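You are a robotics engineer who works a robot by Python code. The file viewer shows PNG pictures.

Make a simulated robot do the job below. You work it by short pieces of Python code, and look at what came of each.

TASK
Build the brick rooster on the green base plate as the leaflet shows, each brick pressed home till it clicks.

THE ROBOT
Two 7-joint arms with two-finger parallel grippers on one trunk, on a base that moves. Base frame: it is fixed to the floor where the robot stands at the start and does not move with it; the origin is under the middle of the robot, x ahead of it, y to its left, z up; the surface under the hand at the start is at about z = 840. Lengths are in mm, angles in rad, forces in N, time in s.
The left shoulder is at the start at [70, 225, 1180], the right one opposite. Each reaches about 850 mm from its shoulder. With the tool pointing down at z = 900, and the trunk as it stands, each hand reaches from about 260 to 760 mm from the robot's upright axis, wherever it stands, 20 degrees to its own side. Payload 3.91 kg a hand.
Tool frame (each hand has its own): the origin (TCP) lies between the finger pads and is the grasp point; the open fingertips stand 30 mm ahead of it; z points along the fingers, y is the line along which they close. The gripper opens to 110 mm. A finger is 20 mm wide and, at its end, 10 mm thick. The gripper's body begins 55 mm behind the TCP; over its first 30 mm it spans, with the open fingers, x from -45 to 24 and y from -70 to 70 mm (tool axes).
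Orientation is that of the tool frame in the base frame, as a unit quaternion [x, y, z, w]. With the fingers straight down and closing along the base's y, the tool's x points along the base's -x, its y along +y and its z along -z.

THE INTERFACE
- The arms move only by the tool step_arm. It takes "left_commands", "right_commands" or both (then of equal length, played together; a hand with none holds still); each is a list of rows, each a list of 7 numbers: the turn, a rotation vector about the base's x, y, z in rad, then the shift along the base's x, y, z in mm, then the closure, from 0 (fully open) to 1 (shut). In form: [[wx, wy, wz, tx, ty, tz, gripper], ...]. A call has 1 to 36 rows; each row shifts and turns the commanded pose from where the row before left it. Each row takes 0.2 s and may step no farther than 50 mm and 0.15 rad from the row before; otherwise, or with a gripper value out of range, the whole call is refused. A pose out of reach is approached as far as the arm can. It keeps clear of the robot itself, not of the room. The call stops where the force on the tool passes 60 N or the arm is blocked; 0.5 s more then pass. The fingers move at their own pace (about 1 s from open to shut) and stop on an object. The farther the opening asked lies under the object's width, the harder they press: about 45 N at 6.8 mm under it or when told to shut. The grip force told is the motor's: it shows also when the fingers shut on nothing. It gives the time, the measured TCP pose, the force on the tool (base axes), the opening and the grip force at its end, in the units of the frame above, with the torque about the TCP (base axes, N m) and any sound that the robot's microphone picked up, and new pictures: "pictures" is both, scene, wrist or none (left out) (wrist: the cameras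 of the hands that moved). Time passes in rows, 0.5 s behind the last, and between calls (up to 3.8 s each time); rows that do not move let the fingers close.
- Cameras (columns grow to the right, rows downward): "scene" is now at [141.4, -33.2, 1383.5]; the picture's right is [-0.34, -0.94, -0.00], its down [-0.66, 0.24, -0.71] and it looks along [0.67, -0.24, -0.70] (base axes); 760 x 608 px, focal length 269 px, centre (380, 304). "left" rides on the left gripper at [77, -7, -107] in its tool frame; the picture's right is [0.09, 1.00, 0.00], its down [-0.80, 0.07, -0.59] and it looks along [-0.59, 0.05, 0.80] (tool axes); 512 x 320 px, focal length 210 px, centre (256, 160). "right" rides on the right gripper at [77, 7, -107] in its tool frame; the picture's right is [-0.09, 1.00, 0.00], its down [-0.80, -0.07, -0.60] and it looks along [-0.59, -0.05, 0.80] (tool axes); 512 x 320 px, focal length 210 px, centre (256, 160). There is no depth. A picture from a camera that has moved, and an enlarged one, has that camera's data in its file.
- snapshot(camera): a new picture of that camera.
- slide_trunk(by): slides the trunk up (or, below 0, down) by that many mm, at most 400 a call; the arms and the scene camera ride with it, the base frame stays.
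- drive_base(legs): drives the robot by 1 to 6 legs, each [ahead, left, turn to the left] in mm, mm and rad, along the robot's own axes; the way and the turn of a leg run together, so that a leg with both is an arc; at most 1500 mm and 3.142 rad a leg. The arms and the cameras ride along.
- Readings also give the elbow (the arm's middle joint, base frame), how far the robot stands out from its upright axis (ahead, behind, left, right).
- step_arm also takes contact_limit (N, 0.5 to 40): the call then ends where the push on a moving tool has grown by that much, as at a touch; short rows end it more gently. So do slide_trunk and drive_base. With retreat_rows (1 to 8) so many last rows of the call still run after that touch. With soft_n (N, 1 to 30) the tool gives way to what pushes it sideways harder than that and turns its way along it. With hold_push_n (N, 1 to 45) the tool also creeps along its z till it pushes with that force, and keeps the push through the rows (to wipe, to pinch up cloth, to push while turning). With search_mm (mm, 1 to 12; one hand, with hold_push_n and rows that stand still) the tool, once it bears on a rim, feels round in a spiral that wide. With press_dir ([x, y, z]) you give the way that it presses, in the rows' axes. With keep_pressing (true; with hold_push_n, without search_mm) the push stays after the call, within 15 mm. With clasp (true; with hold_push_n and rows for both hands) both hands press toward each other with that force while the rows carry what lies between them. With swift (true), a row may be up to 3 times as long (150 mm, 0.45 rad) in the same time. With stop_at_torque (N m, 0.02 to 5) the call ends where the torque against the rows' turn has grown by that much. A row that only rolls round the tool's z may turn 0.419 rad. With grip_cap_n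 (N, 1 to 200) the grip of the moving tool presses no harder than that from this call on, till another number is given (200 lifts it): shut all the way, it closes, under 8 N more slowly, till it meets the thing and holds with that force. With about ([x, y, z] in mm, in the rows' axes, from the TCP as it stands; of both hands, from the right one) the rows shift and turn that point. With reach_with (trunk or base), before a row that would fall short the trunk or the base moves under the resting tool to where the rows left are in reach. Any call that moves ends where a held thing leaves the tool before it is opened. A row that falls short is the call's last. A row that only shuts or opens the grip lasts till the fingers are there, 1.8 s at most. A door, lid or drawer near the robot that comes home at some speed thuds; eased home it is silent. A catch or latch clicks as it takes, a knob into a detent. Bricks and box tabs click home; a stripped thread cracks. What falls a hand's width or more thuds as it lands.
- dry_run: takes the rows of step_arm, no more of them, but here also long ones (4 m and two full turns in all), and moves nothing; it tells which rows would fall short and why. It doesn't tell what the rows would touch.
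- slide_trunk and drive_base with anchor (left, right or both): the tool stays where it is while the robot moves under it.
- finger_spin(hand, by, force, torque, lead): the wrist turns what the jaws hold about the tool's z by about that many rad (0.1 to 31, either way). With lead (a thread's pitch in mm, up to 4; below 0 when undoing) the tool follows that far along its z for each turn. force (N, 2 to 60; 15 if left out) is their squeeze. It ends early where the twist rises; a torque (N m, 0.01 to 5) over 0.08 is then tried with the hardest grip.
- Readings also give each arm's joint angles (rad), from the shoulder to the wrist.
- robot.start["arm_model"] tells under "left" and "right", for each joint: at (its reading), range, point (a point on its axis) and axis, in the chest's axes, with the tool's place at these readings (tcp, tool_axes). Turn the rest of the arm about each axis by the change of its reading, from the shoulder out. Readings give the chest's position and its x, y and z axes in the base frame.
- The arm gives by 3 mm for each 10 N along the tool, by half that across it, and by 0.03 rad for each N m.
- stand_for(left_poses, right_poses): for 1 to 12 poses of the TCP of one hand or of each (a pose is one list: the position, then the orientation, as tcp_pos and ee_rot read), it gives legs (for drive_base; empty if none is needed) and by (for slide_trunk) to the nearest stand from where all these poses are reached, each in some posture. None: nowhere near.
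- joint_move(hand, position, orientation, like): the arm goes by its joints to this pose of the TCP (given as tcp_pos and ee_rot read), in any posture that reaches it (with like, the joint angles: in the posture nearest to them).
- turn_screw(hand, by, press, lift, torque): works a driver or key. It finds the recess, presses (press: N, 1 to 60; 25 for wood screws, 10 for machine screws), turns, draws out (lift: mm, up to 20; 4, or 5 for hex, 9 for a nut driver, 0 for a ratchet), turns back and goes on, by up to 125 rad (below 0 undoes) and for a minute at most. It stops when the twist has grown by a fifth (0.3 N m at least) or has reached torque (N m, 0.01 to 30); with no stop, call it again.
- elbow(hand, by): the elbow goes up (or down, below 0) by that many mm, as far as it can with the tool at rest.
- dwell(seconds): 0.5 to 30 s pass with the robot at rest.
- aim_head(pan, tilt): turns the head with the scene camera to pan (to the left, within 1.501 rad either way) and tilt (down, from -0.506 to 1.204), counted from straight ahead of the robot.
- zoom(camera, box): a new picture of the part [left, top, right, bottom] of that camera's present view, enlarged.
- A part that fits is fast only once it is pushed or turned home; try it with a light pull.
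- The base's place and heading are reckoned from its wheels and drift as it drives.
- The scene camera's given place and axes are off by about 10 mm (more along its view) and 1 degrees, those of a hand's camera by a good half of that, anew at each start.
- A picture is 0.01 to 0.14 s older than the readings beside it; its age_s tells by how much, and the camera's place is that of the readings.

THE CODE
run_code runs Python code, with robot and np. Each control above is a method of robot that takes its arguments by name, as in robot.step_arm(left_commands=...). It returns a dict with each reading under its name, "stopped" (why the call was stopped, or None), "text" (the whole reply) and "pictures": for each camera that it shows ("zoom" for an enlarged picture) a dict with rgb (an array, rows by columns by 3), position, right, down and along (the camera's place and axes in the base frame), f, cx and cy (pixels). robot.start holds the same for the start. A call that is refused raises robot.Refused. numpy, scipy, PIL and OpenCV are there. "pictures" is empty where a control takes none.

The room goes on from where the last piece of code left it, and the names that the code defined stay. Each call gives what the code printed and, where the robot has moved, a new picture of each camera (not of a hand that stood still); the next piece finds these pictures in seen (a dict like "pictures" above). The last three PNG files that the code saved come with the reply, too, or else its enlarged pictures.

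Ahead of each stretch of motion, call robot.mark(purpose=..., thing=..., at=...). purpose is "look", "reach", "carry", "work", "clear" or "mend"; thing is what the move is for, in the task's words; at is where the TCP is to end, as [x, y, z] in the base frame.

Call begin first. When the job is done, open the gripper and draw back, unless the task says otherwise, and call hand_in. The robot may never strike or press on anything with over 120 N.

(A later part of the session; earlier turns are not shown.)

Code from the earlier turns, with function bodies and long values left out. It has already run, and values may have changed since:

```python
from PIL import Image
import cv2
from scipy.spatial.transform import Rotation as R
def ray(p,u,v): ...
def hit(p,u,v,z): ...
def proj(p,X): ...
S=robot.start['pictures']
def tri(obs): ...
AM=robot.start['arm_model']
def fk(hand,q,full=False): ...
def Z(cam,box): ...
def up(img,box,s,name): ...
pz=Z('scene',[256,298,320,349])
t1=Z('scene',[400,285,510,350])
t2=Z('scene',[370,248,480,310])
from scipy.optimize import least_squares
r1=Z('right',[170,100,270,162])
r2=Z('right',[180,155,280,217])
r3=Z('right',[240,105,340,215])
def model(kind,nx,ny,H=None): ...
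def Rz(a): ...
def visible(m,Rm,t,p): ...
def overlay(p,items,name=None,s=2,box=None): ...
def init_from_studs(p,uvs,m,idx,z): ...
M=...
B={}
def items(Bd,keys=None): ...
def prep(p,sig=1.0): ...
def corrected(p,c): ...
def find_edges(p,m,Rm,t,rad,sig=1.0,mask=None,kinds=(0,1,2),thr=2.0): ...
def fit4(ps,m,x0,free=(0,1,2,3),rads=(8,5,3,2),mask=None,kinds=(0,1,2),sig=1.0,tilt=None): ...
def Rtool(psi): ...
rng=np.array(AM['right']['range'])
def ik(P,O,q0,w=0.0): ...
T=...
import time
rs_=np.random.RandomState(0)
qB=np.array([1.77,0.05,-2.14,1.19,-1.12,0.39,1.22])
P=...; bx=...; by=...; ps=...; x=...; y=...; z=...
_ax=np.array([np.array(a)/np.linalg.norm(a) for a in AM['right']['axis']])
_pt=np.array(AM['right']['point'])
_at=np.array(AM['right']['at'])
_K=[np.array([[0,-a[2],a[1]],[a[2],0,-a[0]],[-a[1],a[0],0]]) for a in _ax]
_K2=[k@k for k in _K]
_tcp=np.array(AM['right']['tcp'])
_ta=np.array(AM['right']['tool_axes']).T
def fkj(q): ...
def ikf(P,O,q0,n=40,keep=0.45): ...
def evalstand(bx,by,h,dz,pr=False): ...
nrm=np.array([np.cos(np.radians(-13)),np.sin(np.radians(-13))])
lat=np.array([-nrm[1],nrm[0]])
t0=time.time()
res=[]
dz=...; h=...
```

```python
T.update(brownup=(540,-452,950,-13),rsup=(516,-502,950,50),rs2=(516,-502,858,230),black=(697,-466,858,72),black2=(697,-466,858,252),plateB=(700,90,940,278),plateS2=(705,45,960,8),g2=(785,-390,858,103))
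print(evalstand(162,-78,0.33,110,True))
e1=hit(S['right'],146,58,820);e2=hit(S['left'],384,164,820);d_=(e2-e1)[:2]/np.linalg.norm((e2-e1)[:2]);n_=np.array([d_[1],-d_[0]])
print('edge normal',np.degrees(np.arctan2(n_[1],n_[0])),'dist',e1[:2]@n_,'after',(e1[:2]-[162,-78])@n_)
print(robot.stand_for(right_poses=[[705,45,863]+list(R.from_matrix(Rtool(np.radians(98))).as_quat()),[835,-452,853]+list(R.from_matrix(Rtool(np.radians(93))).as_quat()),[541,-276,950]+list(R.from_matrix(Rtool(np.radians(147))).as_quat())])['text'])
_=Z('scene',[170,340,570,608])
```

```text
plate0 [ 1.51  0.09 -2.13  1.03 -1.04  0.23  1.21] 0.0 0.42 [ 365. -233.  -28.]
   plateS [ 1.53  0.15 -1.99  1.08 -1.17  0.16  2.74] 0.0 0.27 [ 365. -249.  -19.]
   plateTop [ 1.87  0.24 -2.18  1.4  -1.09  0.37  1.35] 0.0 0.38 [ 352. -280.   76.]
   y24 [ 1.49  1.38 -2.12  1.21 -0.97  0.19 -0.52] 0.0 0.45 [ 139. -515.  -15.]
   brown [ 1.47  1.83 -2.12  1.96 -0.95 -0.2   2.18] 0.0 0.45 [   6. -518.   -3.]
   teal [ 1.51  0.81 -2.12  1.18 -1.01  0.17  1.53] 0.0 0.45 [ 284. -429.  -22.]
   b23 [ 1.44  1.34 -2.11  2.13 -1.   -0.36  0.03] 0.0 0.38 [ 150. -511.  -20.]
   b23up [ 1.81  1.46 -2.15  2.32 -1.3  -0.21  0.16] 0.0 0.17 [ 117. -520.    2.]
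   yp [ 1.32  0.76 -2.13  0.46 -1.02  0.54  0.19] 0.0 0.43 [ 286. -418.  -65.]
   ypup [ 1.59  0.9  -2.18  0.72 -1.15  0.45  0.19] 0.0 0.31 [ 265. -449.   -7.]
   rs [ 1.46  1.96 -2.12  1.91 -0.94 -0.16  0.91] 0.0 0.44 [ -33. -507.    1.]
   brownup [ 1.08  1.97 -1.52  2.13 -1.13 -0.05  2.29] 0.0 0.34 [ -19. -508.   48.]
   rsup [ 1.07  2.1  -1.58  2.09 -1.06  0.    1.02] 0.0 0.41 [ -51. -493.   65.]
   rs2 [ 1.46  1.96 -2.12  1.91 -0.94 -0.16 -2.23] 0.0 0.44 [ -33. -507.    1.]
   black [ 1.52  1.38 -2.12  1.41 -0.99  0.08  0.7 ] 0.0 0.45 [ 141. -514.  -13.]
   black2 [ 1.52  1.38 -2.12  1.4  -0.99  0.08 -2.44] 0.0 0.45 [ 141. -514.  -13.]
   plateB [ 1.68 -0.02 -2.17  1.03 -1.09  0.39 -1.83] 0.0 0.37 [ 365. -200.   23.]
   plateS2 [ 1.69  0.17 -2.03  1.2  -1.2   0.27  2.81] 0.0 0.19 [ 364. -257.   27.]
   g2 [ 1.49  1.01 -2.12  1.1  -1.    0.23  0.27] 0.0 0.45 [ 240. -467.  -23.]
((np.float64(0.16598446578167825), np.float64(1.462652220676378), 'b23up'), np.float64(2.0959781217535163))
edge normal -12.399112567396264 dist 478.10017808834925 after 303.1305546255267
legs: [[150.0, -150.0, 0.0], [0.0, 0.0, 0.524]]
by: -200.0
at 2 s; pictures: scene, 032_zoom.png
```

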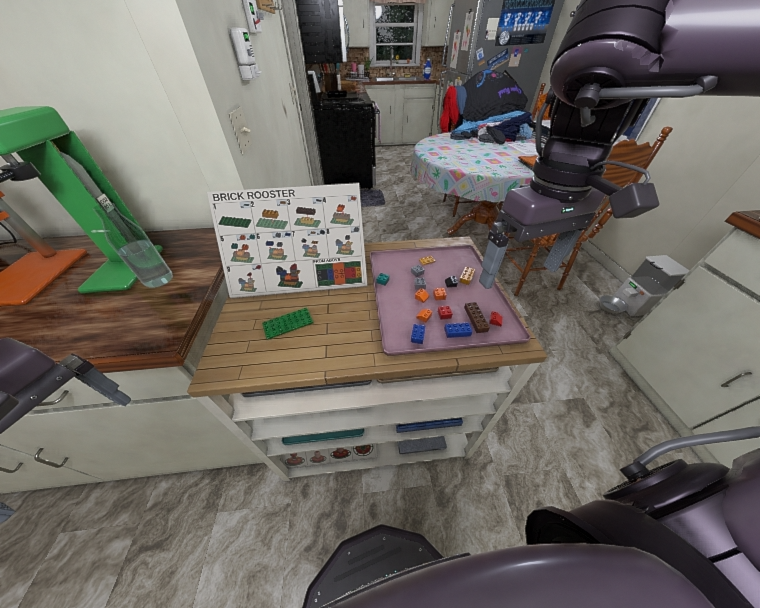

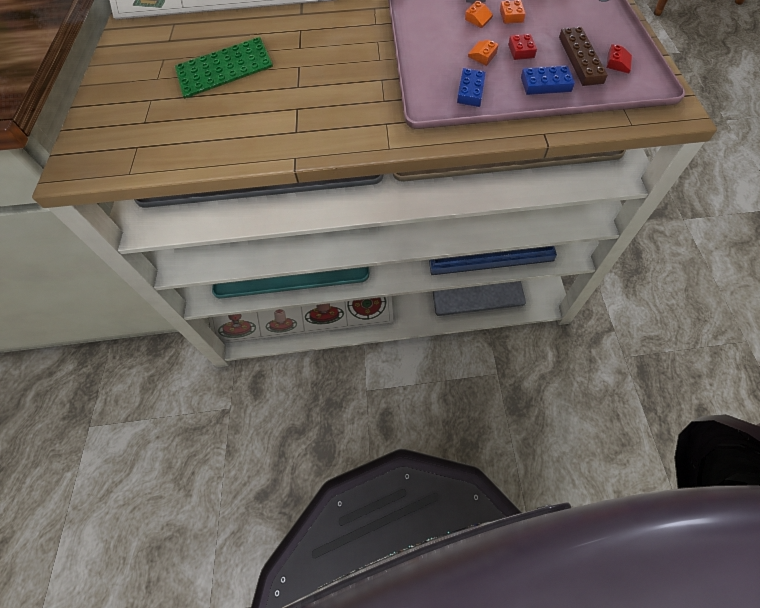

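```python
pb=_
for hh in (150,250,350):
    print(hh,[hit(pb,u,v,hh)[:2].round() for u,v in [(258,578),(322,481),(401,450),(478,467),(520,511)]])
for u,v in [(222,365),(565,324)]:
    X=hit(pb,u,v,0);print(X,X[:2]@n_)
for u,v in [(36,195),(716,131)]:
    X=hit(pb,u,v,820);print(X,X[:2]@n_)
```

```text
150 [array([185., 199.]), array([267.,  71.]), array([260., -79.]), array([ 189., -204.]), array([ 110., -248.])]
250 [array([181., 180.]), array([257.,  63.]), array([250., -75.]), array([ 185., -190.]), array([ 113., -230.])]
350 [array([178., 161.]), array([246.,  54.]), array([240., -71.]), array([ 181., -176.]), array([ 115., -213.])]
[558.17 253.32   0.  ] 490.76214015166323
[ 363.3 -542.6    0. ] 471.33430620730434
[561.09 273.85 820.  ] 489.2052571459169
[ 360.42 -552.34  820.  ] 470.61434116740696
at 2 s; pictures: none, as the robot has not moved
```

```python
robot.mark(purpose="reach",thing="yellow 2x4 brick (stand within reach of tray and base plate)",at=[628,-267,1268])
r=robot.drive_base(legs=[[140,-102,0.35]])
print(r['stopped'],r['robot x, y, heading'])
if r['stopped'] is None:
    r=robot.slide_trunk(by=95)
print(r['text'])
```

```text
None [159.2, -76.8, 0.353]
t: 5.8
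left_tcp_pos: [395.2, 294.1, 1200.0]
left_ee_rot: [-0.585, 0.811, 0.0, -0.001]
left_ft_force: [-0.3, -1.1, 0.2]
left_ft_torque: [0.01, 0.02, 0.03]
left_finger_gap: 109.9
left_grasp_force: 0.1
left_joint angles: [2.93, 0.941, -2.423, 2.241, -1.47, 0.744, -2.803]
left_elbow: [115.3, 399.1, 1455.1]
right_tcp_pos: [633.2, -265.0, 1262.5]
right_ee_rot: [-0.175, 0.985, 0.001, -0.002]
right_ft_force: [0.7, 0.3, -0.3]
right_ft_torque: [0.01, 0.0, -0.03]
right_finger_gap: 110.1
right_grasp_force: 0.1
right_joint angles: [0.003, 2.423, 0.34, 1.943, -1.463, 0.899, 2.149]
right_elbow: [385.2, -438.6, 1501.6]
trunk travel left (down, up): [-770.0, 170.0]
robot x, y, heading: [159.2, -76.9, 0.353]
stands out: [433.0, 265.0, 537.0, 497.0]
chest position: [161.5, -73.5, 1274.2]
chest axes: [[0.9387, 0.3447, -0.003], [-0.3447, 0.9387, 0.0], [0.0028, 0.001, 1.0]]
head pan, tilt: [-0.346, 0.777]
at 6 s; pictures: scene, right, left
```

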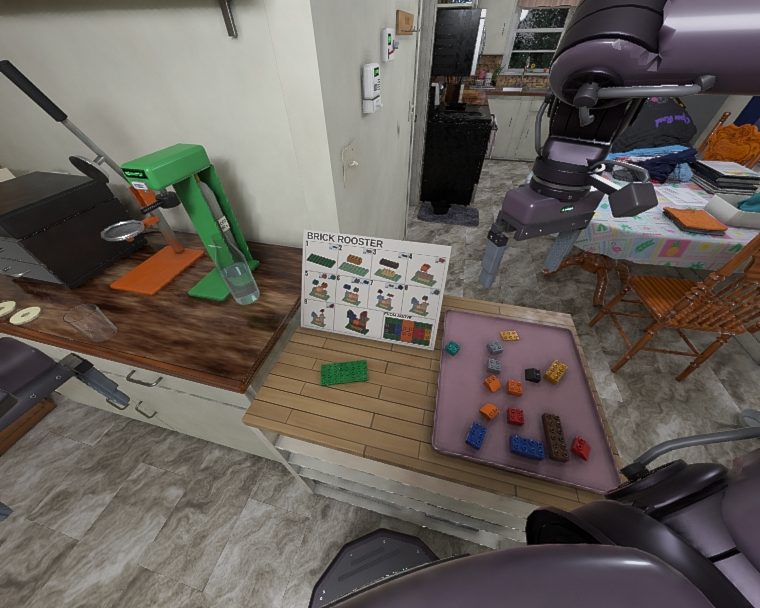

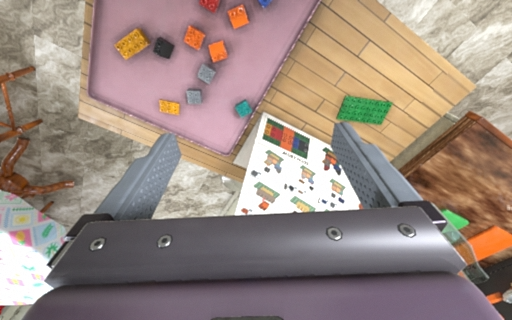

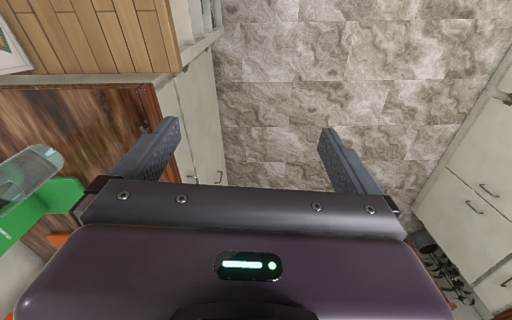

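```python
LAST=r
CC=dict(scene=np.zeros(6),right=np.zeros(6),left=np.zeros(6))
SZ=dict(scene=(760,608),right=(512,320),left=(512,320))
def zoom_at(cam,full,pts,margin=1.25,maxz=6):
    uv=proj(full,pts);W,H=SZ[cam];c=(uv.min(0)+uv.max(0))/2;ext=(uv.max(0)-uv.min(0))*margin
    z=min(maxz,W/ext[0],H/ext[1]);w=int(np.ceil(W/z/8)*8);w=min(w,W);h=int(round(w*H/W))
    l=int(np.clip(round(c[0]-w/2),0,W-w));t=int(np.clip(round(c[1]-h/2),0,H-h))
    p=Z(cam,[l,t,l+w,t+h]);p['cam']=cam;return p
def corners(k,x=None):
    x=B[k] if x is None else x;m=M[k]
    return np.array([[sx*m['a'],sy*m['b'],z] for sx in(-1,1) for sy in(-1,1) for z in(0,m['H']+4.5)])@Rz(x[3]).T+x[:3]
sc1=seen['scene'];rt1=seen['right']
# first guess at the lower height
cam0=np.array(t1['position'])
for k in B:
    z=818 if k=='plate' else 822.5
    top=B[k][:3]+[0,0,M[k]['H']];top=cam0+(top-cam0)*(z+M[k]['H']-cam0[2])/(top[2]-cam0[2]);B[k][:3]=top-[0,0,M[k]['H']]
sA=zoom_at('scene',sc1,corners('plate'));sB=Z('scene',[435,320,575,410]);sC=Z('scene',[460,390,600,475])
rA=Z('right',[320,80,408,135]);rB=Z('right',[110,10,238,90]);rC=Z('right',[150,50,262,120])
def grid(ims,name,cols=2):
    h=max(i.shape[0] for i in ims);w=max(i.shape[1] for i in ims);rows=-(-len(ims)//cols)
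    G=np.zeros((h*rows,w*cols,3),np.uint8)
    for n,i in enumerate(ims): G[(n//cols)*h:(n//cols)*h+i.shape[0],(n%cols)*w:(n%cols)*w+i.shape[1]]=i
    Image.fromarray(G).save(name)
grid([overlay(p,items(B),s=1) for p in (sA,sB,sC)],'o1.png');grid([overlay(p,items(B),s=1.5) for p in (rA,rB,rC)],'o2.png')
```

```text
at 6 s; pictures: o1.png, o2.png
```

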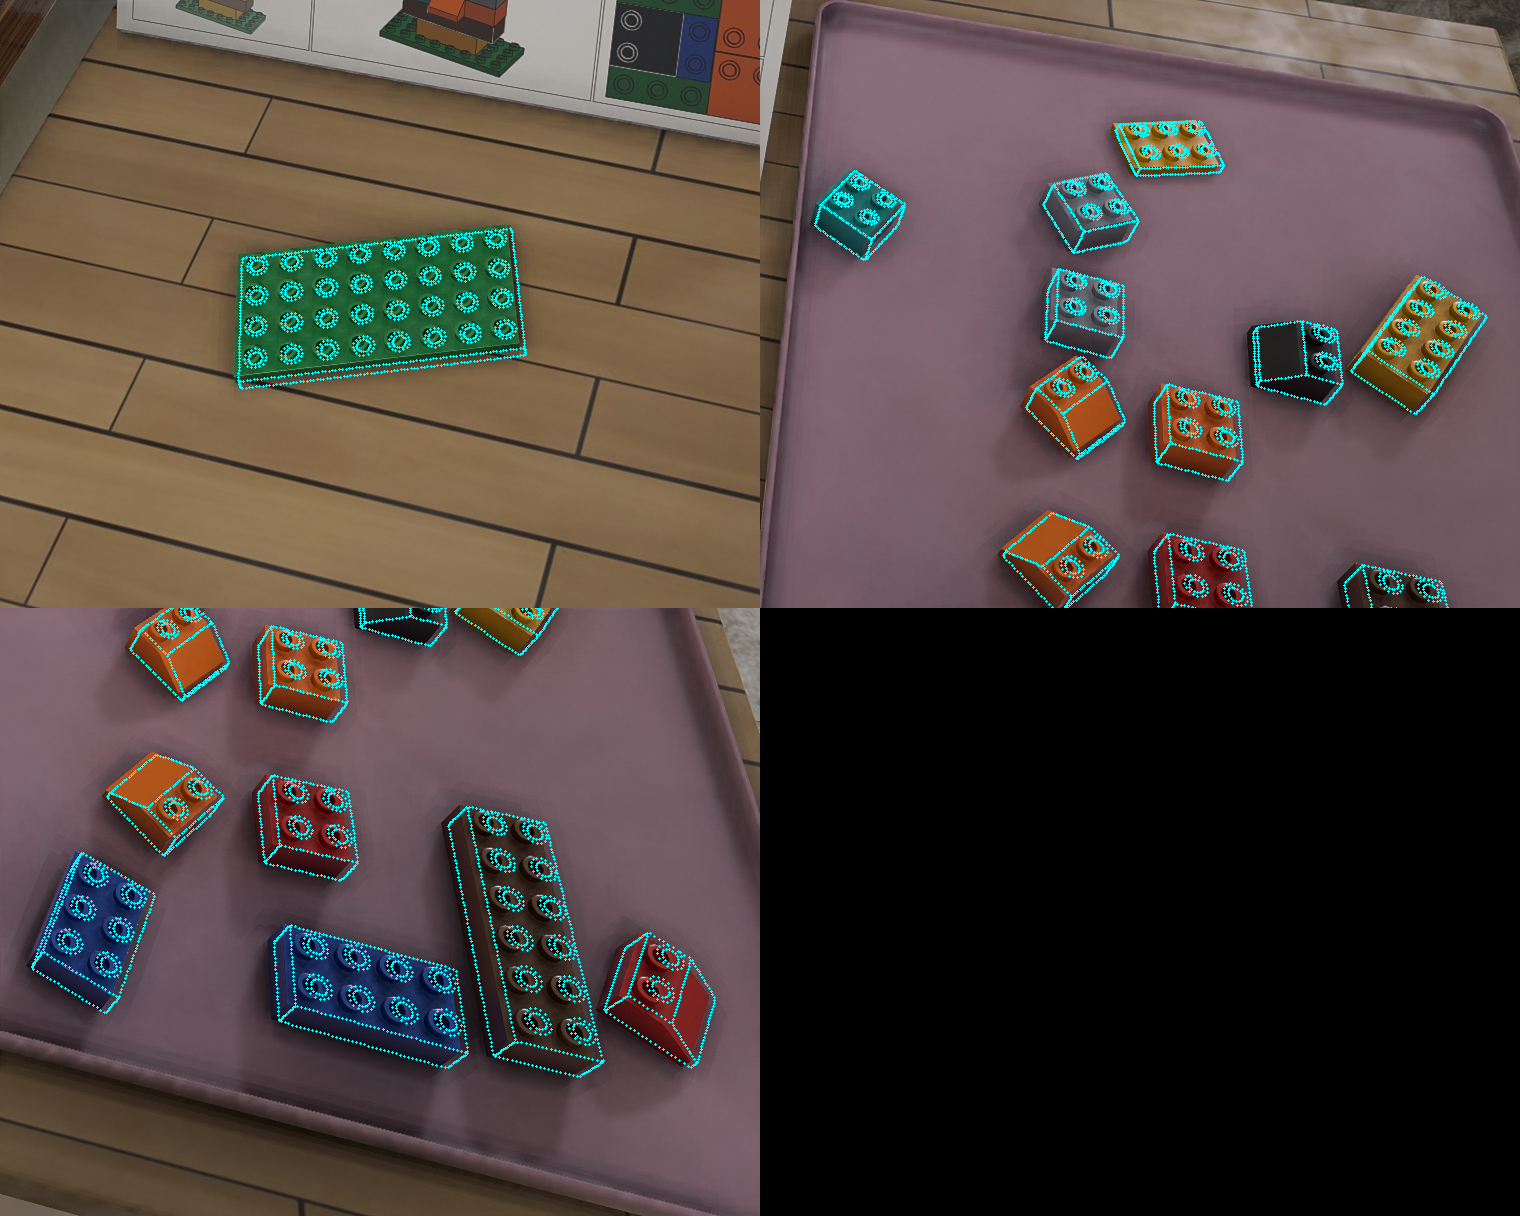

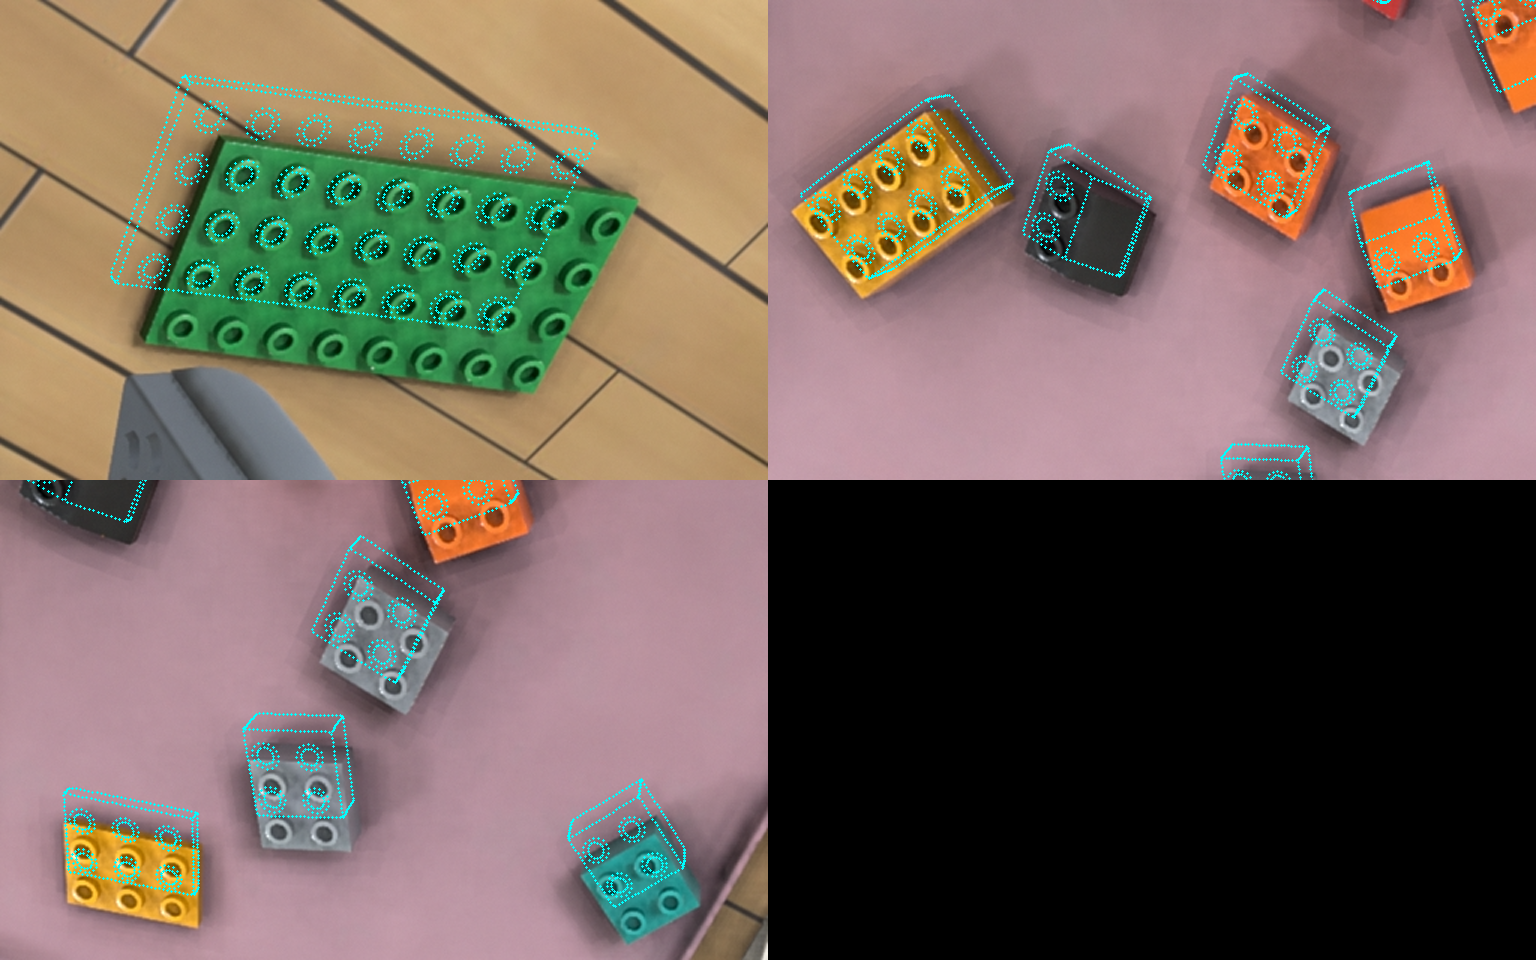

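```python
def coarse(p,m,x,rng_mm=25,step=0.8,mask=None,yaws=(0,)):
    g=prep(p,1.5)
    if '_gx' not in p: p['_gx']=np.gradient(g,axis=1);p['_gy']=np.gradient(g,axis=0)
    best=(-1,None);h,w=g.shape[:2]
    for dy in yaws:
        Rm=Rz(x[3]+dy);v=visible(m,Rm,x[:3],p);W=m['P']@Rm.T+x[:3]
        if mask is not None: v&=mask(W,p)
        i=np.where(v)[0][::2];W=W[i];uv=proj(p,W);tt=proj(p,W+.2*m['T'][i]@Rm.T)-uv;tt/=np.linalg.norm(tt,axis=1)[:,None];nn=np.stack([-tt[:,1],tt[:,0]],1)
        s=np.arange(-rng_mm,rng_mm+.01,step);D=np.array([(a,b,0) for a in s for b in s])
        U=proj(p,(W[None]+D[:,None]).reshape(-1,3)).reshape(len(D),-1,2)
        ui=U[...,0].astype(int);vi=U[...,1].astype(int);ok=(ui>=0)&(ui<w)&(vi>=0)&(vi<h);ui=ui.clip(0,w-1);vi=vi.clip(0,h-1)
        G=np.linalg.norm(p['_gx'][vi,ui]*nn[None,:,0,None]+p['_gy'][vi,ui]*nn[None,:,1,None],axis=-1)
        sc=(np.minimum(G,8)*ok*np.where(m['K'][i]==0,1.5,1)).mean(1);j=sc.argmax()
        if sc[j]>best[0]: xx=x.copy();xx[:3]+=D[j];xx[3]+=dy;best=(sc[j],xx)
    return best[1]
def inview(p,k,x=None,frac=0.99):
    uv=proj(p,corners(k,x));h,w=p['rgb'].shape[:2]
    return np.mean((uv[:,0]>0)&(uv[:,0]<w)&(uv[:,1]>0)&(uv[:,1]<h))>=frac
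OBS=[]
def add_obs(p,cam,view,k,x0,rng_mm=6,mask=None):
    x=coarse(p,M[k],x0,rng_mm,mask=mask);x,e,n=fit4([p],M[k],x,rads=(4,2.5),mask=mask)
    x6,e,n=fit4([p],M[k],np.r_[x,0,0],free=(0,1,2,3,4,5),rads=(2,),mask=mask)
    Rm=R.from_rotvec([x6[4],x6[5],0]).as_matrix()@Rz(x6[3])
    i,q,nn,w=find_edges(p,M[k],Rm,x6[:3],2.0,mask=mask)
    OBS.append(dict(p=p,cam=cam,view=view,k=k,i=i,q=q,n=nn,w=w,x=x));return x,e
for p,cam,view,keys,sh in [(pz,'scene',0,['plate'],(0,0)),(t1,'scene',0,'brown b23 b24 r22 rs os1 os2 o22 g1 black'.split(),(0,0)),(t2,'scene',0,'yp g2 g1 teal black y24 os2 o22'.split(),(0,0)),
    (r1,'right',0,'rs brown b24 r22'.split(),(14,0)),(r2,'right',0,'y24 black o22 os2 g1 g2'.split(),(16,0)),(r3,'right',0,'b23 os1 teal'.split(),(16,0)),
    (sA,'scene',1,['plate'],(0,0)),(sB,'scene',1,'yp g2 g1 teal black y24 os2 o22'.split(),(0,0)),(sC,'scene',1,'brown b23 b24 r22 rs os1'.split(),(0,0)),
    (rA,'right',1,['plate'],(12,15)),(rB,'right',1,'y24 black o22 os2'.split(),(7,5)),(rC,'right',1,'g1 g2 yp teal'.split(),(10,7))]:
    for k in keys:
        x0=B[k].copy();x0[:2]+=sh
        x,e=add_obs(p,cam,view,k,x0,7);print(cam,view,k,x[:3]-B[k][:3],round(np.degrees(x[3]-B[k][3]),1),round(e,2))
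```

```text
scene 0 plate [ 0.18  0.02 -0.17] 0.0 0.35
scene 0 brown [-2.54  2.81  3.58] 0.1 0.2
scene 0 b23 [-1.31  0.82  1.84] -0.0 0.2
scene 0 b24 [-1.72  1.71  2.59] -0.1 0.28
scene 0 r22 [ 1.56 -1.21 -1.92] 0.1 0.24
scene 0 rs [ 0.31 -0.05 -0.59] 0.2 0.4
scene 0 os1 [ 0.25 -0.44 -0.49] -0.1 0.28
scene 0 os2 [ 0.42 -0.2  -0.53] -0.8 0.29
scene 0 o22 [ 1.05 -0.68 -1.09] 0.1 0.25
scene 0 g1 [-2.38  1.41  2.23] 0.3 0.27
scene 0 black [-0.4   0.2   0.15] 0.4 0.3
scene 0 yp [ 1.89 -1.06 -1.64] -0.1 0.38
scene 0 g2 [-0.18  0.05 -0.12] -0.2 0.2
scene 0 g1 [-2.92  1.74  2.76] 0.2 0.27
scene 0 teal [ 4.07 -1.62 -3.61] -0.2 0.2
scene 0 black [ 0.09 -0.18 -0.34] 0.5 0.3
scene 0 y24 [ 0.23 -0.38 -0.29] 0.0 0.3
scene 0 os2 [ 0.52 -0.25 -0.65] -0.8 0.27
scene 0 o22 [ 1.02 -0.62 -1.02] 0.1 0.26
right 0 rs [ 2.77  5.86 22.71] -0.0 0.24
right 0 brown [ 6.97  3.22 13.66] 0.1 0.44
right 0 b24 [ 2.62  4.91 25.69] -0.5 0.25
right 0 r22 [ 5.43  4.1  20.71] 0.1 0.27
right 0 y24 [ 1.35  4.9  23.59] -0.4 0.31
right 0 black [ 7.07  3.09 17.88] 0.4 0.32
right 0 o22 [ 4.27  3.92 22.  ] 0.1 0.29
right 0 os2 [ 5.13  3.81 21.88] -1.7 0.29
right 0 g1 [11.46  3.67  9.54] 2.4 0.56
right 0 g2 [ 9.66  2.66 11.69] -0.1 0.48
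right 0 b23 [ 5.94  4.09 21.29] -0.3 0.25
right 0 os1 [ 3.86  3.73 24.1 ] -0.5 0.18
right 0 teal [37.92  7.49 -7.85] -0.1 0.26
scene 1 plate [1.91 2.49 0.49] -0.0 0.26
scene 1 yp [-0.33  4.02  1.46] -0.3 0.34
scene 1 g2 [-0.87  4.07  1.81] -0.3 0.2
scene 1 g1 [-1.2   4.38  3.  ] 0.2 0.19
scene 1 teal [ 3.62  1.56 -3.68] -0.3 0.14
scene 1 black [ 0.73  2.51 -1.07] 0.3 0.27
scene 1 y24 [-5.29  9.8   8.97] -0.2 0.3
scene 1 os2 [ 2.6   1.46 -3.49] -0.7 0.22
scene 1 o22 [ 0.98  2.68 -0.65] 0.1 0.17
scene 1 brown [-1.33  6.27  4.97] 0.2 0.27
scene 1 b23 [ 1.13  2.09 -1.27] 0.1 0.25
scene 1 b24 [-0.74  4.9   3.92] -0.2 0.22
scene 1 r22 [ 1.47  1.84 -2.29] 0.3 0.18
scene 1 rs [ 0.95  2.13 -2.29] 0.2 0.19
scene 1 os1 [-1.12  4.13  3.7 ] -0.3 0.2
right 1 plate [11.76 13.77  9.45] -0.6 0.62
right 1 y24 [-1.74 12.3  29.61] -0.3 0.33
right 1 black [ 0.48  9.23 22.62] 0.0 0.24
right 1 o22 [ 1.15  9.67 26.78] -0.1 0.25
right 1 os2 [ 1.35  9.09 27.15] -1.3 0.24
right 1 g1 [ 0.38  9.21 28.9 ] -0.2 0.26
right 1 g2 [ 0.08  8.95 26.53] -0.9 0.24
right 1 yp [-1.17  9.67 27.43] -0.7 0.3
right 1 teal [ 3.33  7.59 23.29] -0.6 0.2
at 6 s; pictures: none, as the robot has not moved
```

```python
KEYS=list(M)
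def bundle(OBS,B,CC,scale_free=False,drift0=np.zeros(3),extra=None,view_sig=(0.3,0.0007),pr=True):
    keys=[k for k in KEYS if any(o['k']==k for o in OBS)];views=sorted({(o['cam'],o['view']) for o in OBS})
    ztray=np.median([B[k][2] for k in keys if k!='plate'])
    x0=np.concatenate([CC['scene'],CC['right'],drift0,[ztray,B['plate'][2],1.0,0,0]]+[B[k][[0,1,3]] for k in keys]+[np.zeros(6)]*len(views))
    nb=20+3*len(keys)
    def unpack(x):
        return {k:np.array([x[20+3*j],x[21+3*j],x[16] if k=='plate' else x[15],x[22+3*j]]) for j,k in enumerate(keys)}
    def res(x):
        Bd=unpack(x);out=[];cache={}
        for o in OBS:
            if id(o['p']) not in cache:
                j=views.index((o['cam'],o['view']))
                cache[id(o['p'])]=corrected(o['p'],(x[0:6] if o['cam']=='scene' else x[6:12])+x[nb+6*j:nb+6*j+6])
            p=cache[id(o['p'])];b=Bd[o['k']]
            W=(M[o['k']]['P'][o['i']]*x[17])@Rz(b[3]).T+b[:3]
            if o['view']==0: W=(W-[80,-40,0])@Rz(x[14]).T+[80+x[12],-40+x[13],0]
            r_=((proj(p,W)-o['q'])*o['n']).sum(1)*o['w']
            r_=np.sign(r_)*np.sqrt(np.log1p((r_/0.7)**2))*0.7
            out.append(r_/0.5/np.sqrt(max(1,len(r_)/25)))
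        out+= [x[0:3]/0.012,x[3:6]/[8,8,20],x[6:9]/0.007,x[9:12]/[4,4,8],x[12:15]/[3,3,0.005],[(x[17]-1)/(0.1 if scale_free else 1e-4)],x[18:20]]
        v=x[nb:].reshape(-1,6);out+=[(v[:,:3]/view_sig[1]).ravel(),(v[:,3:]/view_sig[0]).ravel()]
        if extra is not None: out.append(extra(x))
        return np.concatenate(out)
    s=least_squares(res,x0,x_scale='jac',max_nfev=40)
    cov=np.linalg.inv(s.jac.T@s.jac);sd=np.sqrt(np.diag(cov));x=s.x
    if pr:
        print('cost',round(s.cost,1),'scene',np.degrees(x[:3]),x[3:6],'right',np.degrees(x[6:9]),x[9:12],'sd',np.degrees(sd[6:9]),sd[9:12])
        print('drift',x[12:14],np.degrees(x[14]),'ztray %.2f±%.2f zplate %.2f±%.2f scale %.4f±%.4f'%(x[15],sd[15],x[16],sd[16],x[17],sd[17]))
    return unpack(x),dict(scene=x[:6],right=x[6:12],left=np.zeros(6)),x
bad=[('right',0,'teal'),('right',0,'g1'),('right',0,'g2'),('right',0,'brown'),('right',1,'plate')]
OBS=[o for o in OBS if (o['cam'],o['view'],o['k']) not in bad]
t0=time.time()
B1,CC1,xx=bundle(OBS,B,CC,True);B1,CC1,xx=bundle(OBS,B1,CC1,False,xx[12:15]);print(time.time()-t0)
for k,v in B1.items(): print(k,v[:3],round(np.degrees(v[3]),1))
grid([overlay(corrected(p,CC1['right']),items(B1),s=1.5) for p in (rA,rB,rC)],'o2.png')
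```

```text
cost 466.1 scene [-0.32 -0.39  0.42] [ -1.08 -16.94 -15.01] right [ 0.13  0.51 -0.06] [-1.23 -5.1   1.51] sd [0.07 0.2  0.26] [3.39 3.48 6.72]
drift [ 2.64 -2.09] -0.09189685041225475 ztray 841.32±6.27 zplate 837.28±6.29 scale 1.0005±0.0041
cost 466.1 scene [-0.32 -0.39  0.42] [ -1.04 -16.97 -14.9 ] right [ 0.13  0.51 -0.06] [-1.15 -5.11  1.5 ] sd [0.07 0.2  0.26] [3.34 3.48 6.71]
drift [ 2.54 -2.12] -0.09222508230363005 ztray 841.57±5.92 zplate 837.53±5.93 scale 1.0000±0.0001
35.498353004455566
plate [692.7   52.43 837.53] -82.6
y24 [ 688.61 -520.47  841.57] -47.1
brown [ 523.44 -444.13  841.57] -12.4
os1 [ 581.54 -312.73  841.57] 34.6
os2 [ 654.2  -342.11  841.57] -147.8
teal [ 766.86 -257.4   841.57] -44.5
o22 [ 641.35 -394.03  841.57] -16.0
b23 [ 524.81 -267.01  841.57] -32.8
g1 [ 706.34 -359.85  841.57] -17.6
g2 [ 767.91 -380.87  841.57] 13.0
black [ 680.43 -456.41  841.57] 72.1
yp [ 817.   -441.48  841.57] -87.2
rs [ 498.93 -492.5   841.57] -130.2
r22 [ 568.37 -370.91  841.57] -13.1
b24 [ 500.11 -371.67  841.57] -105.5
at 6 s; pictures: o2.png
```

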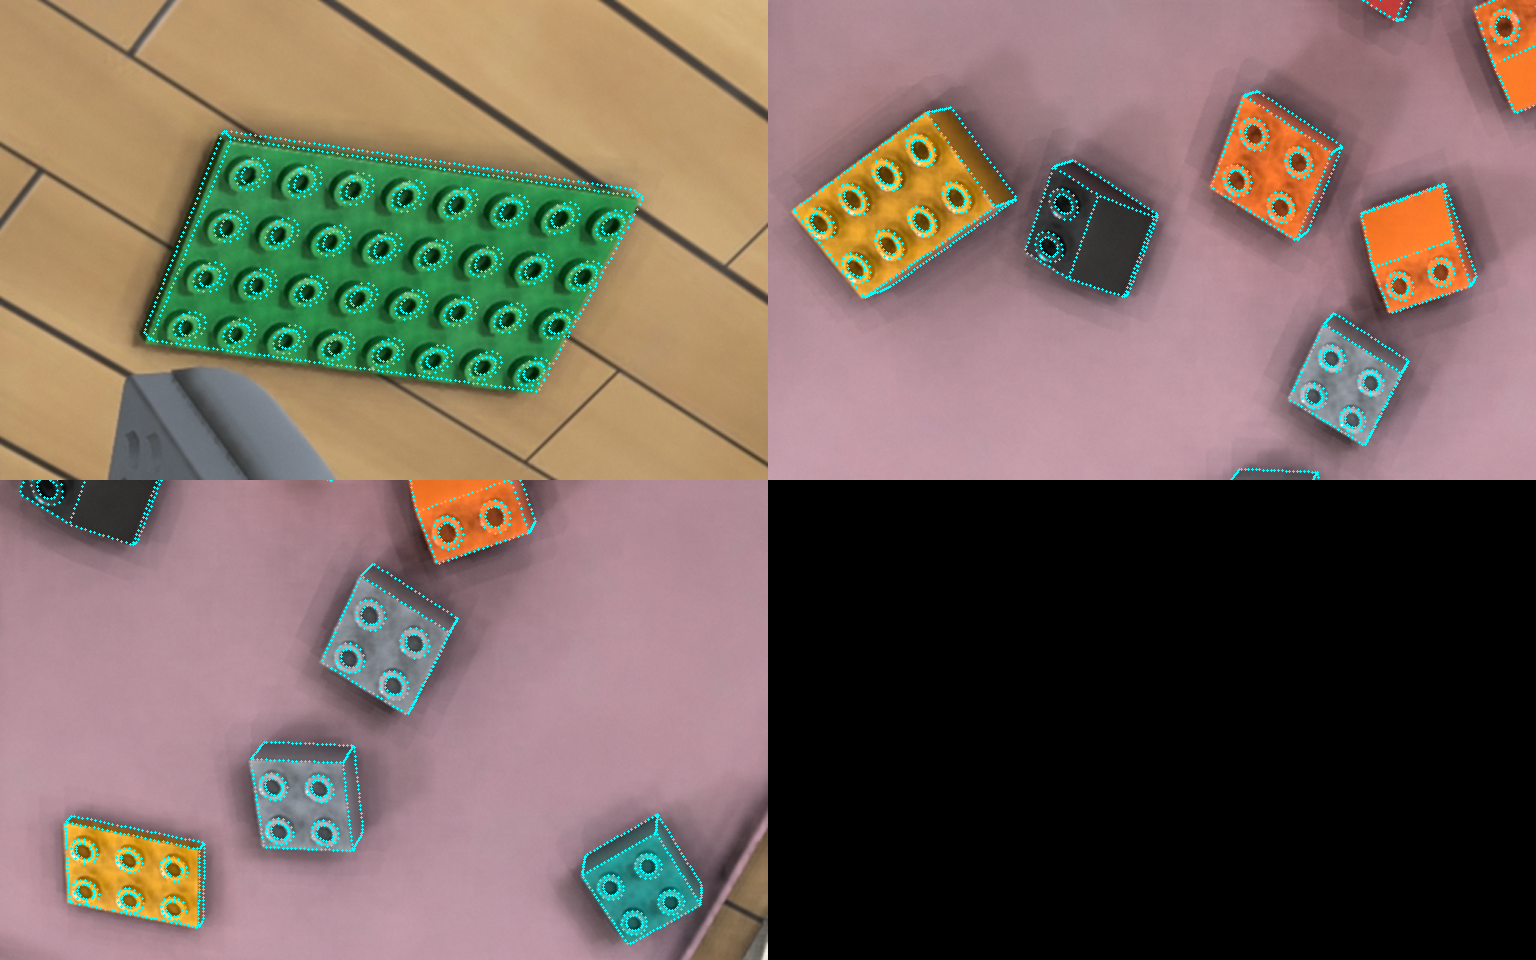

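```python
B=B1;CC=CC1
def tool(r):
    return np.array(r['right_tcp_pos'],float),R.from_quat(r['right_ee_rot']).as_matrix()
tp,tR=tool(LAST)
A=np.array([rt1['right'],rt1['down'],rt1['along']]).T
print('cam in tool',tR.T@(rt1['position']-tp));np.set_printoptions(precision=4);print((tR.T@A).T);np.set_printoptions(precision=2)
fL=Z('right',[116,120,204,175]);fR=Z('right',[316,108,404,163])
def draw_f(p,gap,tp,tR,s=2):
    im=cv2.resize(p['rgb'],None,fx=s,fy=s,interpolation=cv2.INTER_CUBIC)
    for sg in(-1,1):
        pts=np.array([[10,sg*gap/2,-10],[10,sg*gap/2,30],[-10,sg*gap/2,30],[-10,sg*gap/2,-10]])@tR.T+tp
        cv2.polylines(im,[(proj(p,pts)*s).astype(np.int32)],False,(255,255,0),1)
        pts=np.array([[10,sg*gap/2,30],[10,sg*(gap/2+10),30],[10,sg*(gap/2+10),10]])@tR.T+tp
        cv2.polylines(im,[(proj(p,pts)*s).astype(np.int32)],False,(255,255,0),1)
    return im
grid([draw_f(corrected(p,CC['right']),110,tp,tR) for p in (fL,fR)],'o1.png',1)
fS=Z('scene',[465,200,605,312])
Image.fromarray(draw_f(corrected(fS,CC['scene']),110,tp,tR)).save('o2.png')
```

```text
cam in tool [  77.7     6.71 -106.6 ]
[[-0.087   0.9962  0.0011]
 [-0.8006 -0.0693 -0.5953]
 [-0.5929 -0.0526  0.8035]]
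at 6 s; pictures: o1.png, o2.png
```

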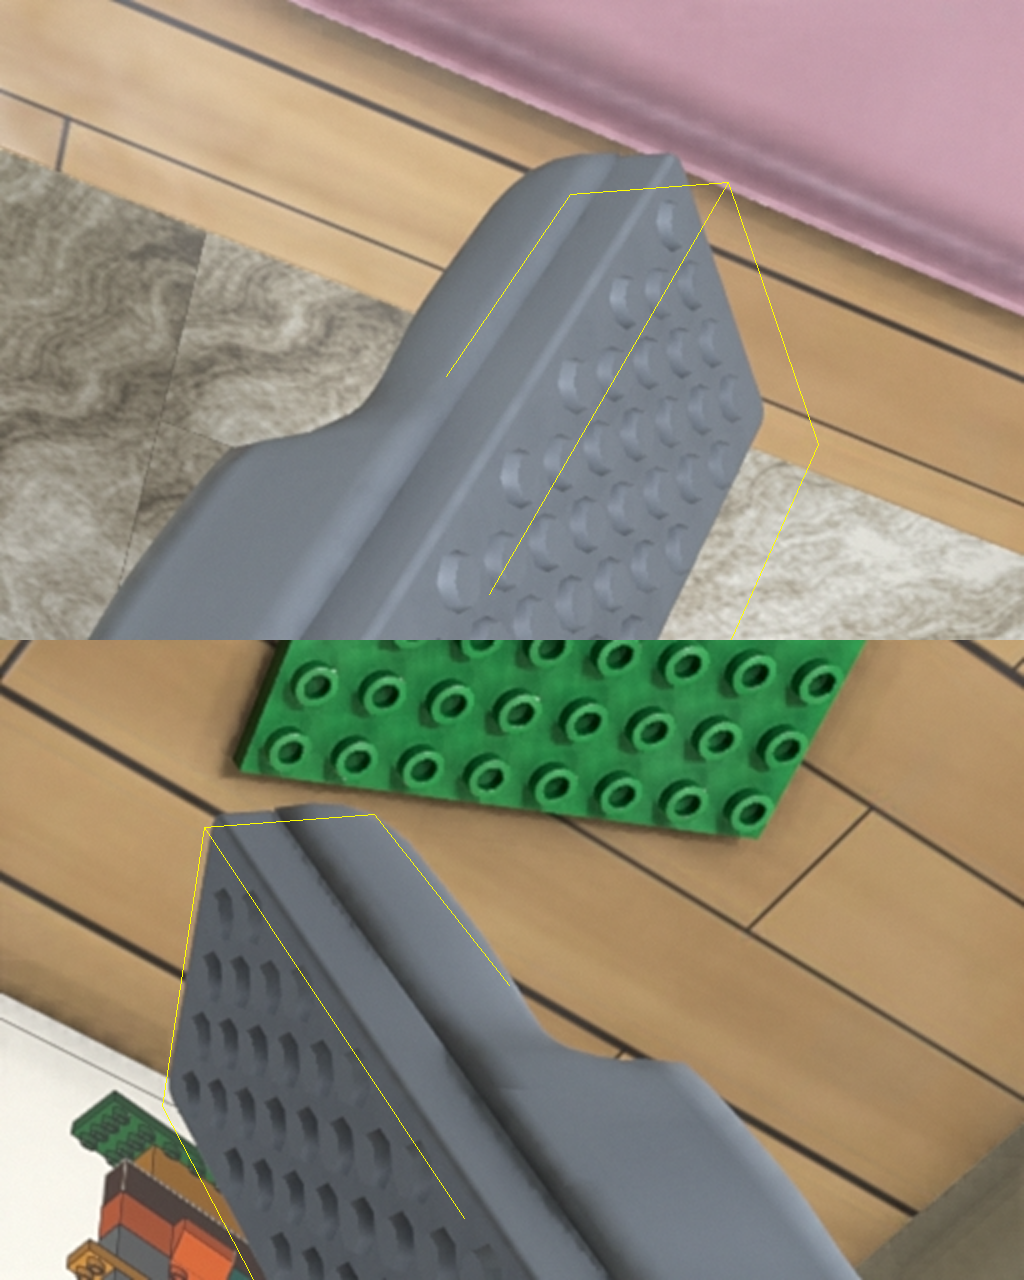

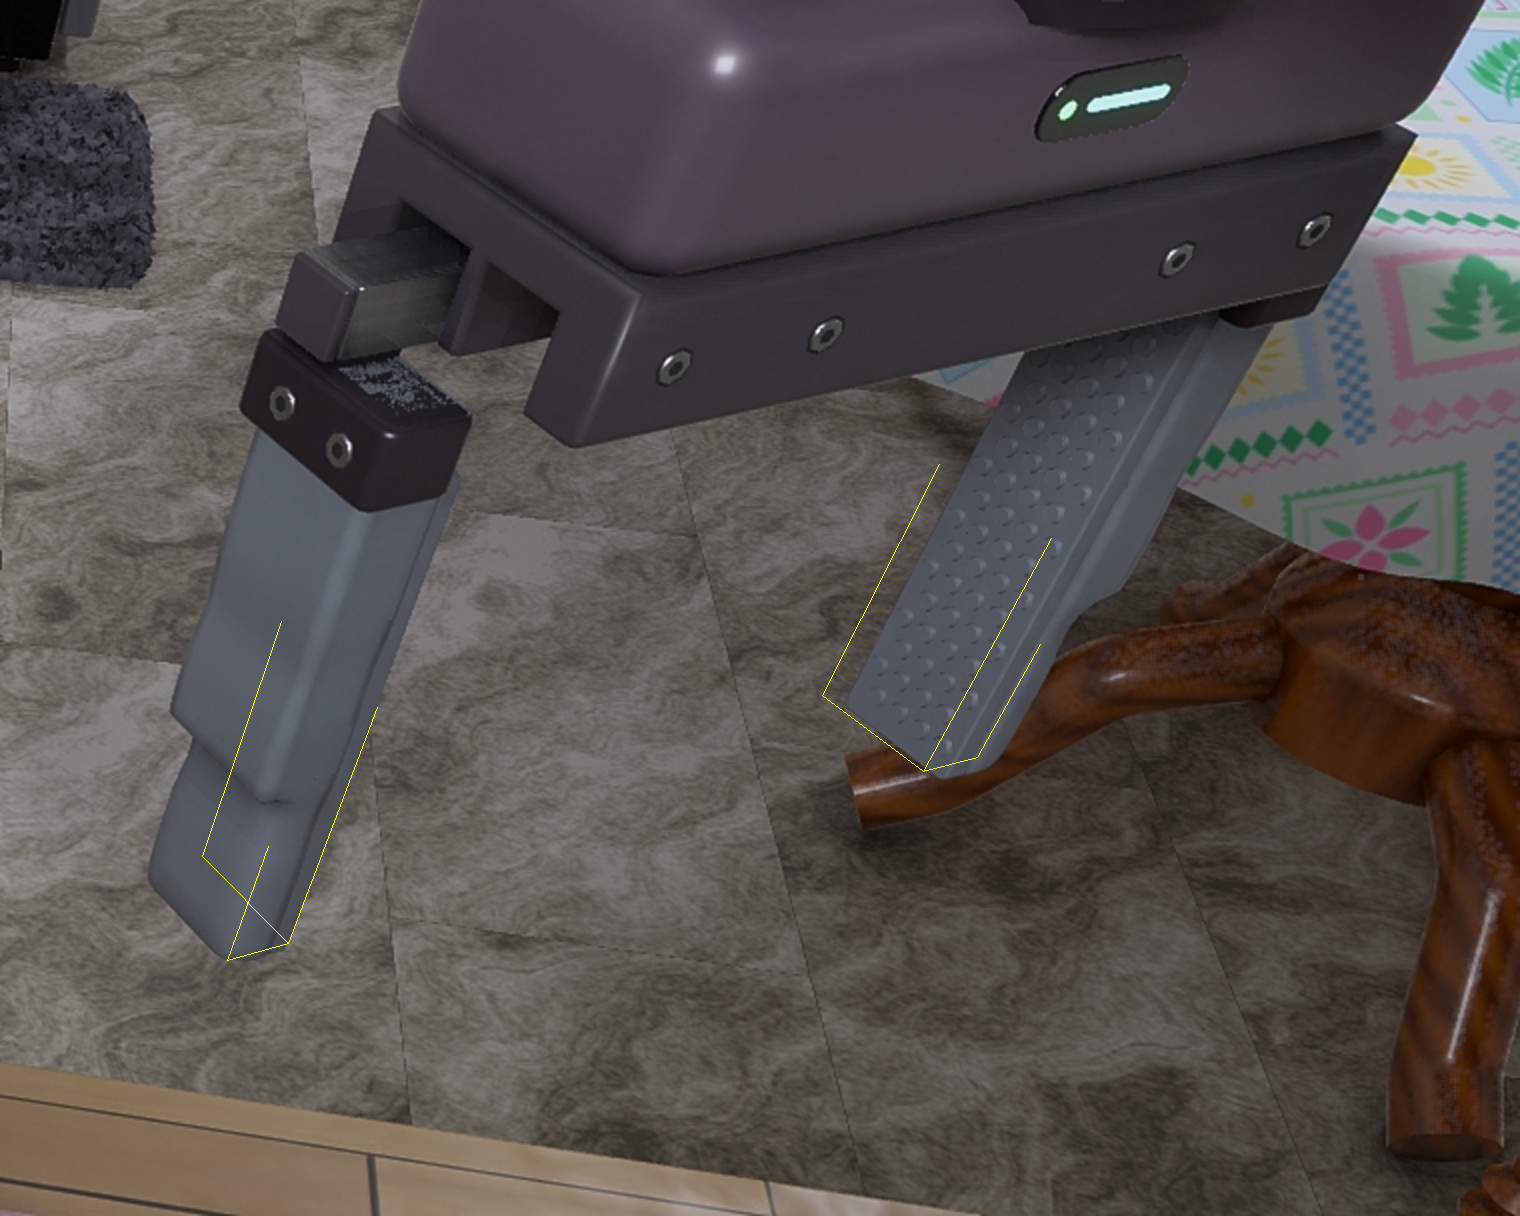

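```python
FOBS=[(fL,[10,-55,30],(677/2,154/2)),(fL,[-10,-55,30],(765/2,415/2)),(fR,[10,55,30],(213/2,172/2)),(fR,[-10,55,30],(167/2,452/2))]
CT=np.array([77.3,7.,-107.]);CA=np.array([[-0.0887,0.996,0.001],[-0.8018,-0.0708,-0.5934],[-0.591,-0.0532,0.8049]])
def in_tool(p):
    q=dict(p);q['position']=CT;q['right'],q['down'],q['along']=CA;return q
def extra(x):
    out=[]
    for p,X,uv in FOBS:
        X=np.array(X,float);X[1]+=np.sign(X[1])*x[18]*0.7;X[0]+=np.sign(X[0])*x[19]*0.5
        out.append((proj(corrected(in_tool(p),x[6:12]),X)[0]-uv)/4.0)
    return np.concatenate(out)
add_obs(rA,'right',1,'plate',np.array([692.7+1,52.4+2,837.5,B['plate'][3]]),3)
B1,CC1,xx=bundle(OBS,B,CC,False,xx[12:15],extra);print(xx[18:20],extra(xx));B=B1;CC=CC1
def chest(r): return np.array(r['chest position']),np.array(r['chest axes']).T
cp,cR=chest(LAST)
qn=np.array(LAST['right_joint angles']);print('fk check',cR@fkj(qn)[0]+cp,tp)
goal=np.r_[B['y24'][:2],985];psi=B['y24'][3]+np.pi
qg,e,mg,el=ikf(cR.T@(goal-cp),cR.T@Rtool(psi),np.array([1.6,1.45,-2.12,1.45,-1.1,0.2,-0.45]));print(goal,qg,e,mg,el)
for s in np.linspace(0,1,9):
    p_,o_,_,pts=fkj(qn+(qg-qn)*s);print(cR@p_+cp,cR@o_[:,2],cR@pts[3]+cp)
```

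```text
cost 526.7 scene [-0.28 -0.78  0.09] [ -0.52 -14.98 -12.34] right [ 0.07  0.84 -0.38] [-0.74 -4.46  6.1 ] sd [0.07 0.14 0.17] [0.44 0.35 1.88]
drift [ 2.78 -0.63] -0.1327926337587763 ztray 837.90±1.68 zplate 837.47±1.70 scale 1.0000±0.0001
[ 0.24 -0.56] [-0.13  0.48  0.33  0.86 -0.15 -0.72 -0.01 -0.58]
fk check [ 629.57 -264.17 1265.13] [ 633.2 -265.  1262.5]
[ 694.04 -517.58  985.  ] [ 1.5   1.62 -1.59  1.42 -1.47  0.02 -0.6 ] 4.874318400287952 [1.46 0.95 0.97 1.09 0.   1.99 2.4 ] [  72.52 -523.91    0.25]
[ 629.57 -264.17 1265.13] [ 0. -0. -1.] [ 383.96 -434.39 1505.25]
[ 653.11 -337.39 1268.21] [ 0.1   0.06 -0.99] [ 357.37 -471.25 1481.28]
[ 663.97 -405.71 1251.29] [ 0.17  0.11 -0.98] [ 338.6  -502.23 1449.1 ]
[ 667.74 -460.7  1215.38] [ 0.2   0.14 -0.97] [ 329.22 -526.26 1411.94]
[ 669.41 -497.56 1166.  ] [ 0.2   0.16 -0.97] [ 329.86 -542.74 1373.46]
[ 672.24 -516.12 1111.06] [ 0.17  0.16 -0.97] [ 340.08 -551.67 1337.41]
[ 677.73 -520.58 1058.52] [ 0.12  0.15 -0.98] [ 358.47 -553.53 1307.18]
[ 686.44 -518.1  1014.93] [ 0.06  0.1  -0.99] [ 382.77 -549.31 1285.51]
[ 698.85 -516.8   985.09] [ 0.02  0.   -1.  ] [ 410.16 -540.3  1274.24]
at 6 s; pictures: none, as the robot has not moved
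```

```python
def ikfix(P,O,q0,j,val,n=40):
    q=q0.copy();q[j]=val;fr=[i for i in range(7) if i!=j]
    for it in range(n):
        p,o,J,pts=fkj(q);E=O@o.T
        e=np.concatenate([(P-p)/300,0.5*np.array([E[2,1]-E[1,2],E[0,2]-E[2,0],E[1,0]-E[0,1]])])
        Jf=J[:,fr];dq=Jf.T@np.linalg.solve(Jf@Jf.T+1e-5*np.eye(6),e);q[fr]+=dq*min(1,0.3/(np.abs(dq).max()+1e-9))
    p,o,J,pts=fkj(q);return q,np.linalg.norm(p-P),np.minimum(q-rng[:,0],rng[:,1]-q).min(),pts[3]
for zz in (985,950,880):
    print(zz)
    for j1 in (-0.6,0,0.6,1.0,1.4,1.6,1.8,2.0,2.3):
        q,e,mg,el=ikfix(cR.T@(np.r_[goal[:2],zz]-cp),cR.T@Rtool(psi),np.array([j1,1.5,-0.6-j1,1.45,-1.1,0.2,-0.45]),0,j1)
        print('  ',q,round(e,1),round(mg,2),el.round())
```

```text
985
   [-0.6   1.49  0.6   1.4  -1.56 -0.07 -0.63] 0.0 -0.09 [  72. -523.  -20.]
   [ 0.    1.81 -0.37  1.5  -1.22  0.26 -0.48] 0.0 0.25 [  85. -517.   64.]
   [ 0.6   1.64 -0.76  1.44 -1.42  0.08 -0.58] 0.0 0.04 [  74. -524.   16.]
   [ 1.    1.62 -1.12  1.43 -1.46  0.05 -0.59] 0.0 0.01 [  73. -524.    7.]
   [ 1.4   1.62 -1.49  1.42 -1.48  0.02 -0.6 ] 0.0 -0.01 [  73. -524.    2.]
   [ 1.6   1.62 -1.68  1.42 -1.49  0.01 -0.6 ] 0.0 -0.02 [  72. -524.   -1.]
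   [ 1.8   1.62 -1.87  1.42 -1.5   0.   -0.61] 0.0 -0.03 [  72. -524.   -4.]
   [ 2.    1.62 -2.06  1.41 -1.51 -0.01 -0.61] 0.0 -0.04 [  72. -524.   -7.]
   [ 2.3   1.63 -2.33  1.41 -1.53 -0.04 -0.62] 0.0 -0.07 [  72. -524.  -12.]
950
   [-0.6   1.5   0.47  1.39 -1.43 -0.03 -0.62] 0.0 0.04 [  75. -523.  -18.]
   [ 0.    1.69 -0.35  1.45 -1.24  0.16 -0.53] 0.0 0.23 [  85. -522.   29.]
   [ 0.6   1.61 -0.85  1.42 -1.33  0.07 -0.58] 0.0 0.13 [  79. -524.    6.]
   [ 1.    1.6  -1.22  1.41 -1.35  0.05 -0.59] 0.0 0.11 [  78. -524.    2.]
   [ 1.4   1.6  -1.61  1.41 -1.36  0.04 -0.59] 0.0 0.1 [  77. -524.   -2.]
   [ 1.6   1.6  -1.8   1.41 -1.37  0.03 -0.6 ] 0.0 0.09 [  77. -524.   -3.]
   [ 1.8   1.6  -1.99  1.4  -1.38  0.03 -0.6 ] 0.0 0.09 [  77. -524.   -5.]
   [ 2.    1.61 -2.19  1.4  -1.39  0.02 -0.6 ] 0.0 0.08 [  76. -524.   -7.]
   [ 2.3   1.62 -2.46  1.4  -1.4  -0.   -0.61] 0.0 0.06 [  76. -524.  -11.]
880
   [-0.6   1.66  0.07  1.37 -1.09  0.19 -0.53] 20.2 0.38 [  98. -522.   13.]
   [ 0.    1.43 -0.26  1.3  -1.28 -0.07 -0.67] 0.0 0.18 [  86. -520.  -47.]
   [ 0.6   1.52 -1.    1.33 -1.18  0.05 -0.6 ] 0.0 0.29 [  94. -522.  -20.]
   [ 1.    1.52 -1.43  1.34 -1.15  0.07 -0.58] 0.0 0.32 [  96. -522.  -15.]
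   [ 1.4   1.52 -1.85  1.34 -1.13  0.09 -0.56] 0.0 0.34 [  98. -522.  -10.]
   [ 1.6   1.52 -2.06  1.35 -1.12  0.1  -0.56] 0.0 0.35 [ 100. -522.   -7.]
   [ 1.8   1.51 -2.28  1.35 -1.1   0.12 -0.55] 0.0 0.29 [ 101. -522.   -4.]
   [ 2.    1.5  -2.5   1.36 -1.08  0.13 -0.53] 0.0 0.06 [ 103. -522.    0.]
   [ 2.3   1.45 -2.88  1.37 -1.01  0.19 -0.48] 0.0 -0.32 [ 111. -520.   15.]
at 6 s; pictures: none, as the robot has not moved
```

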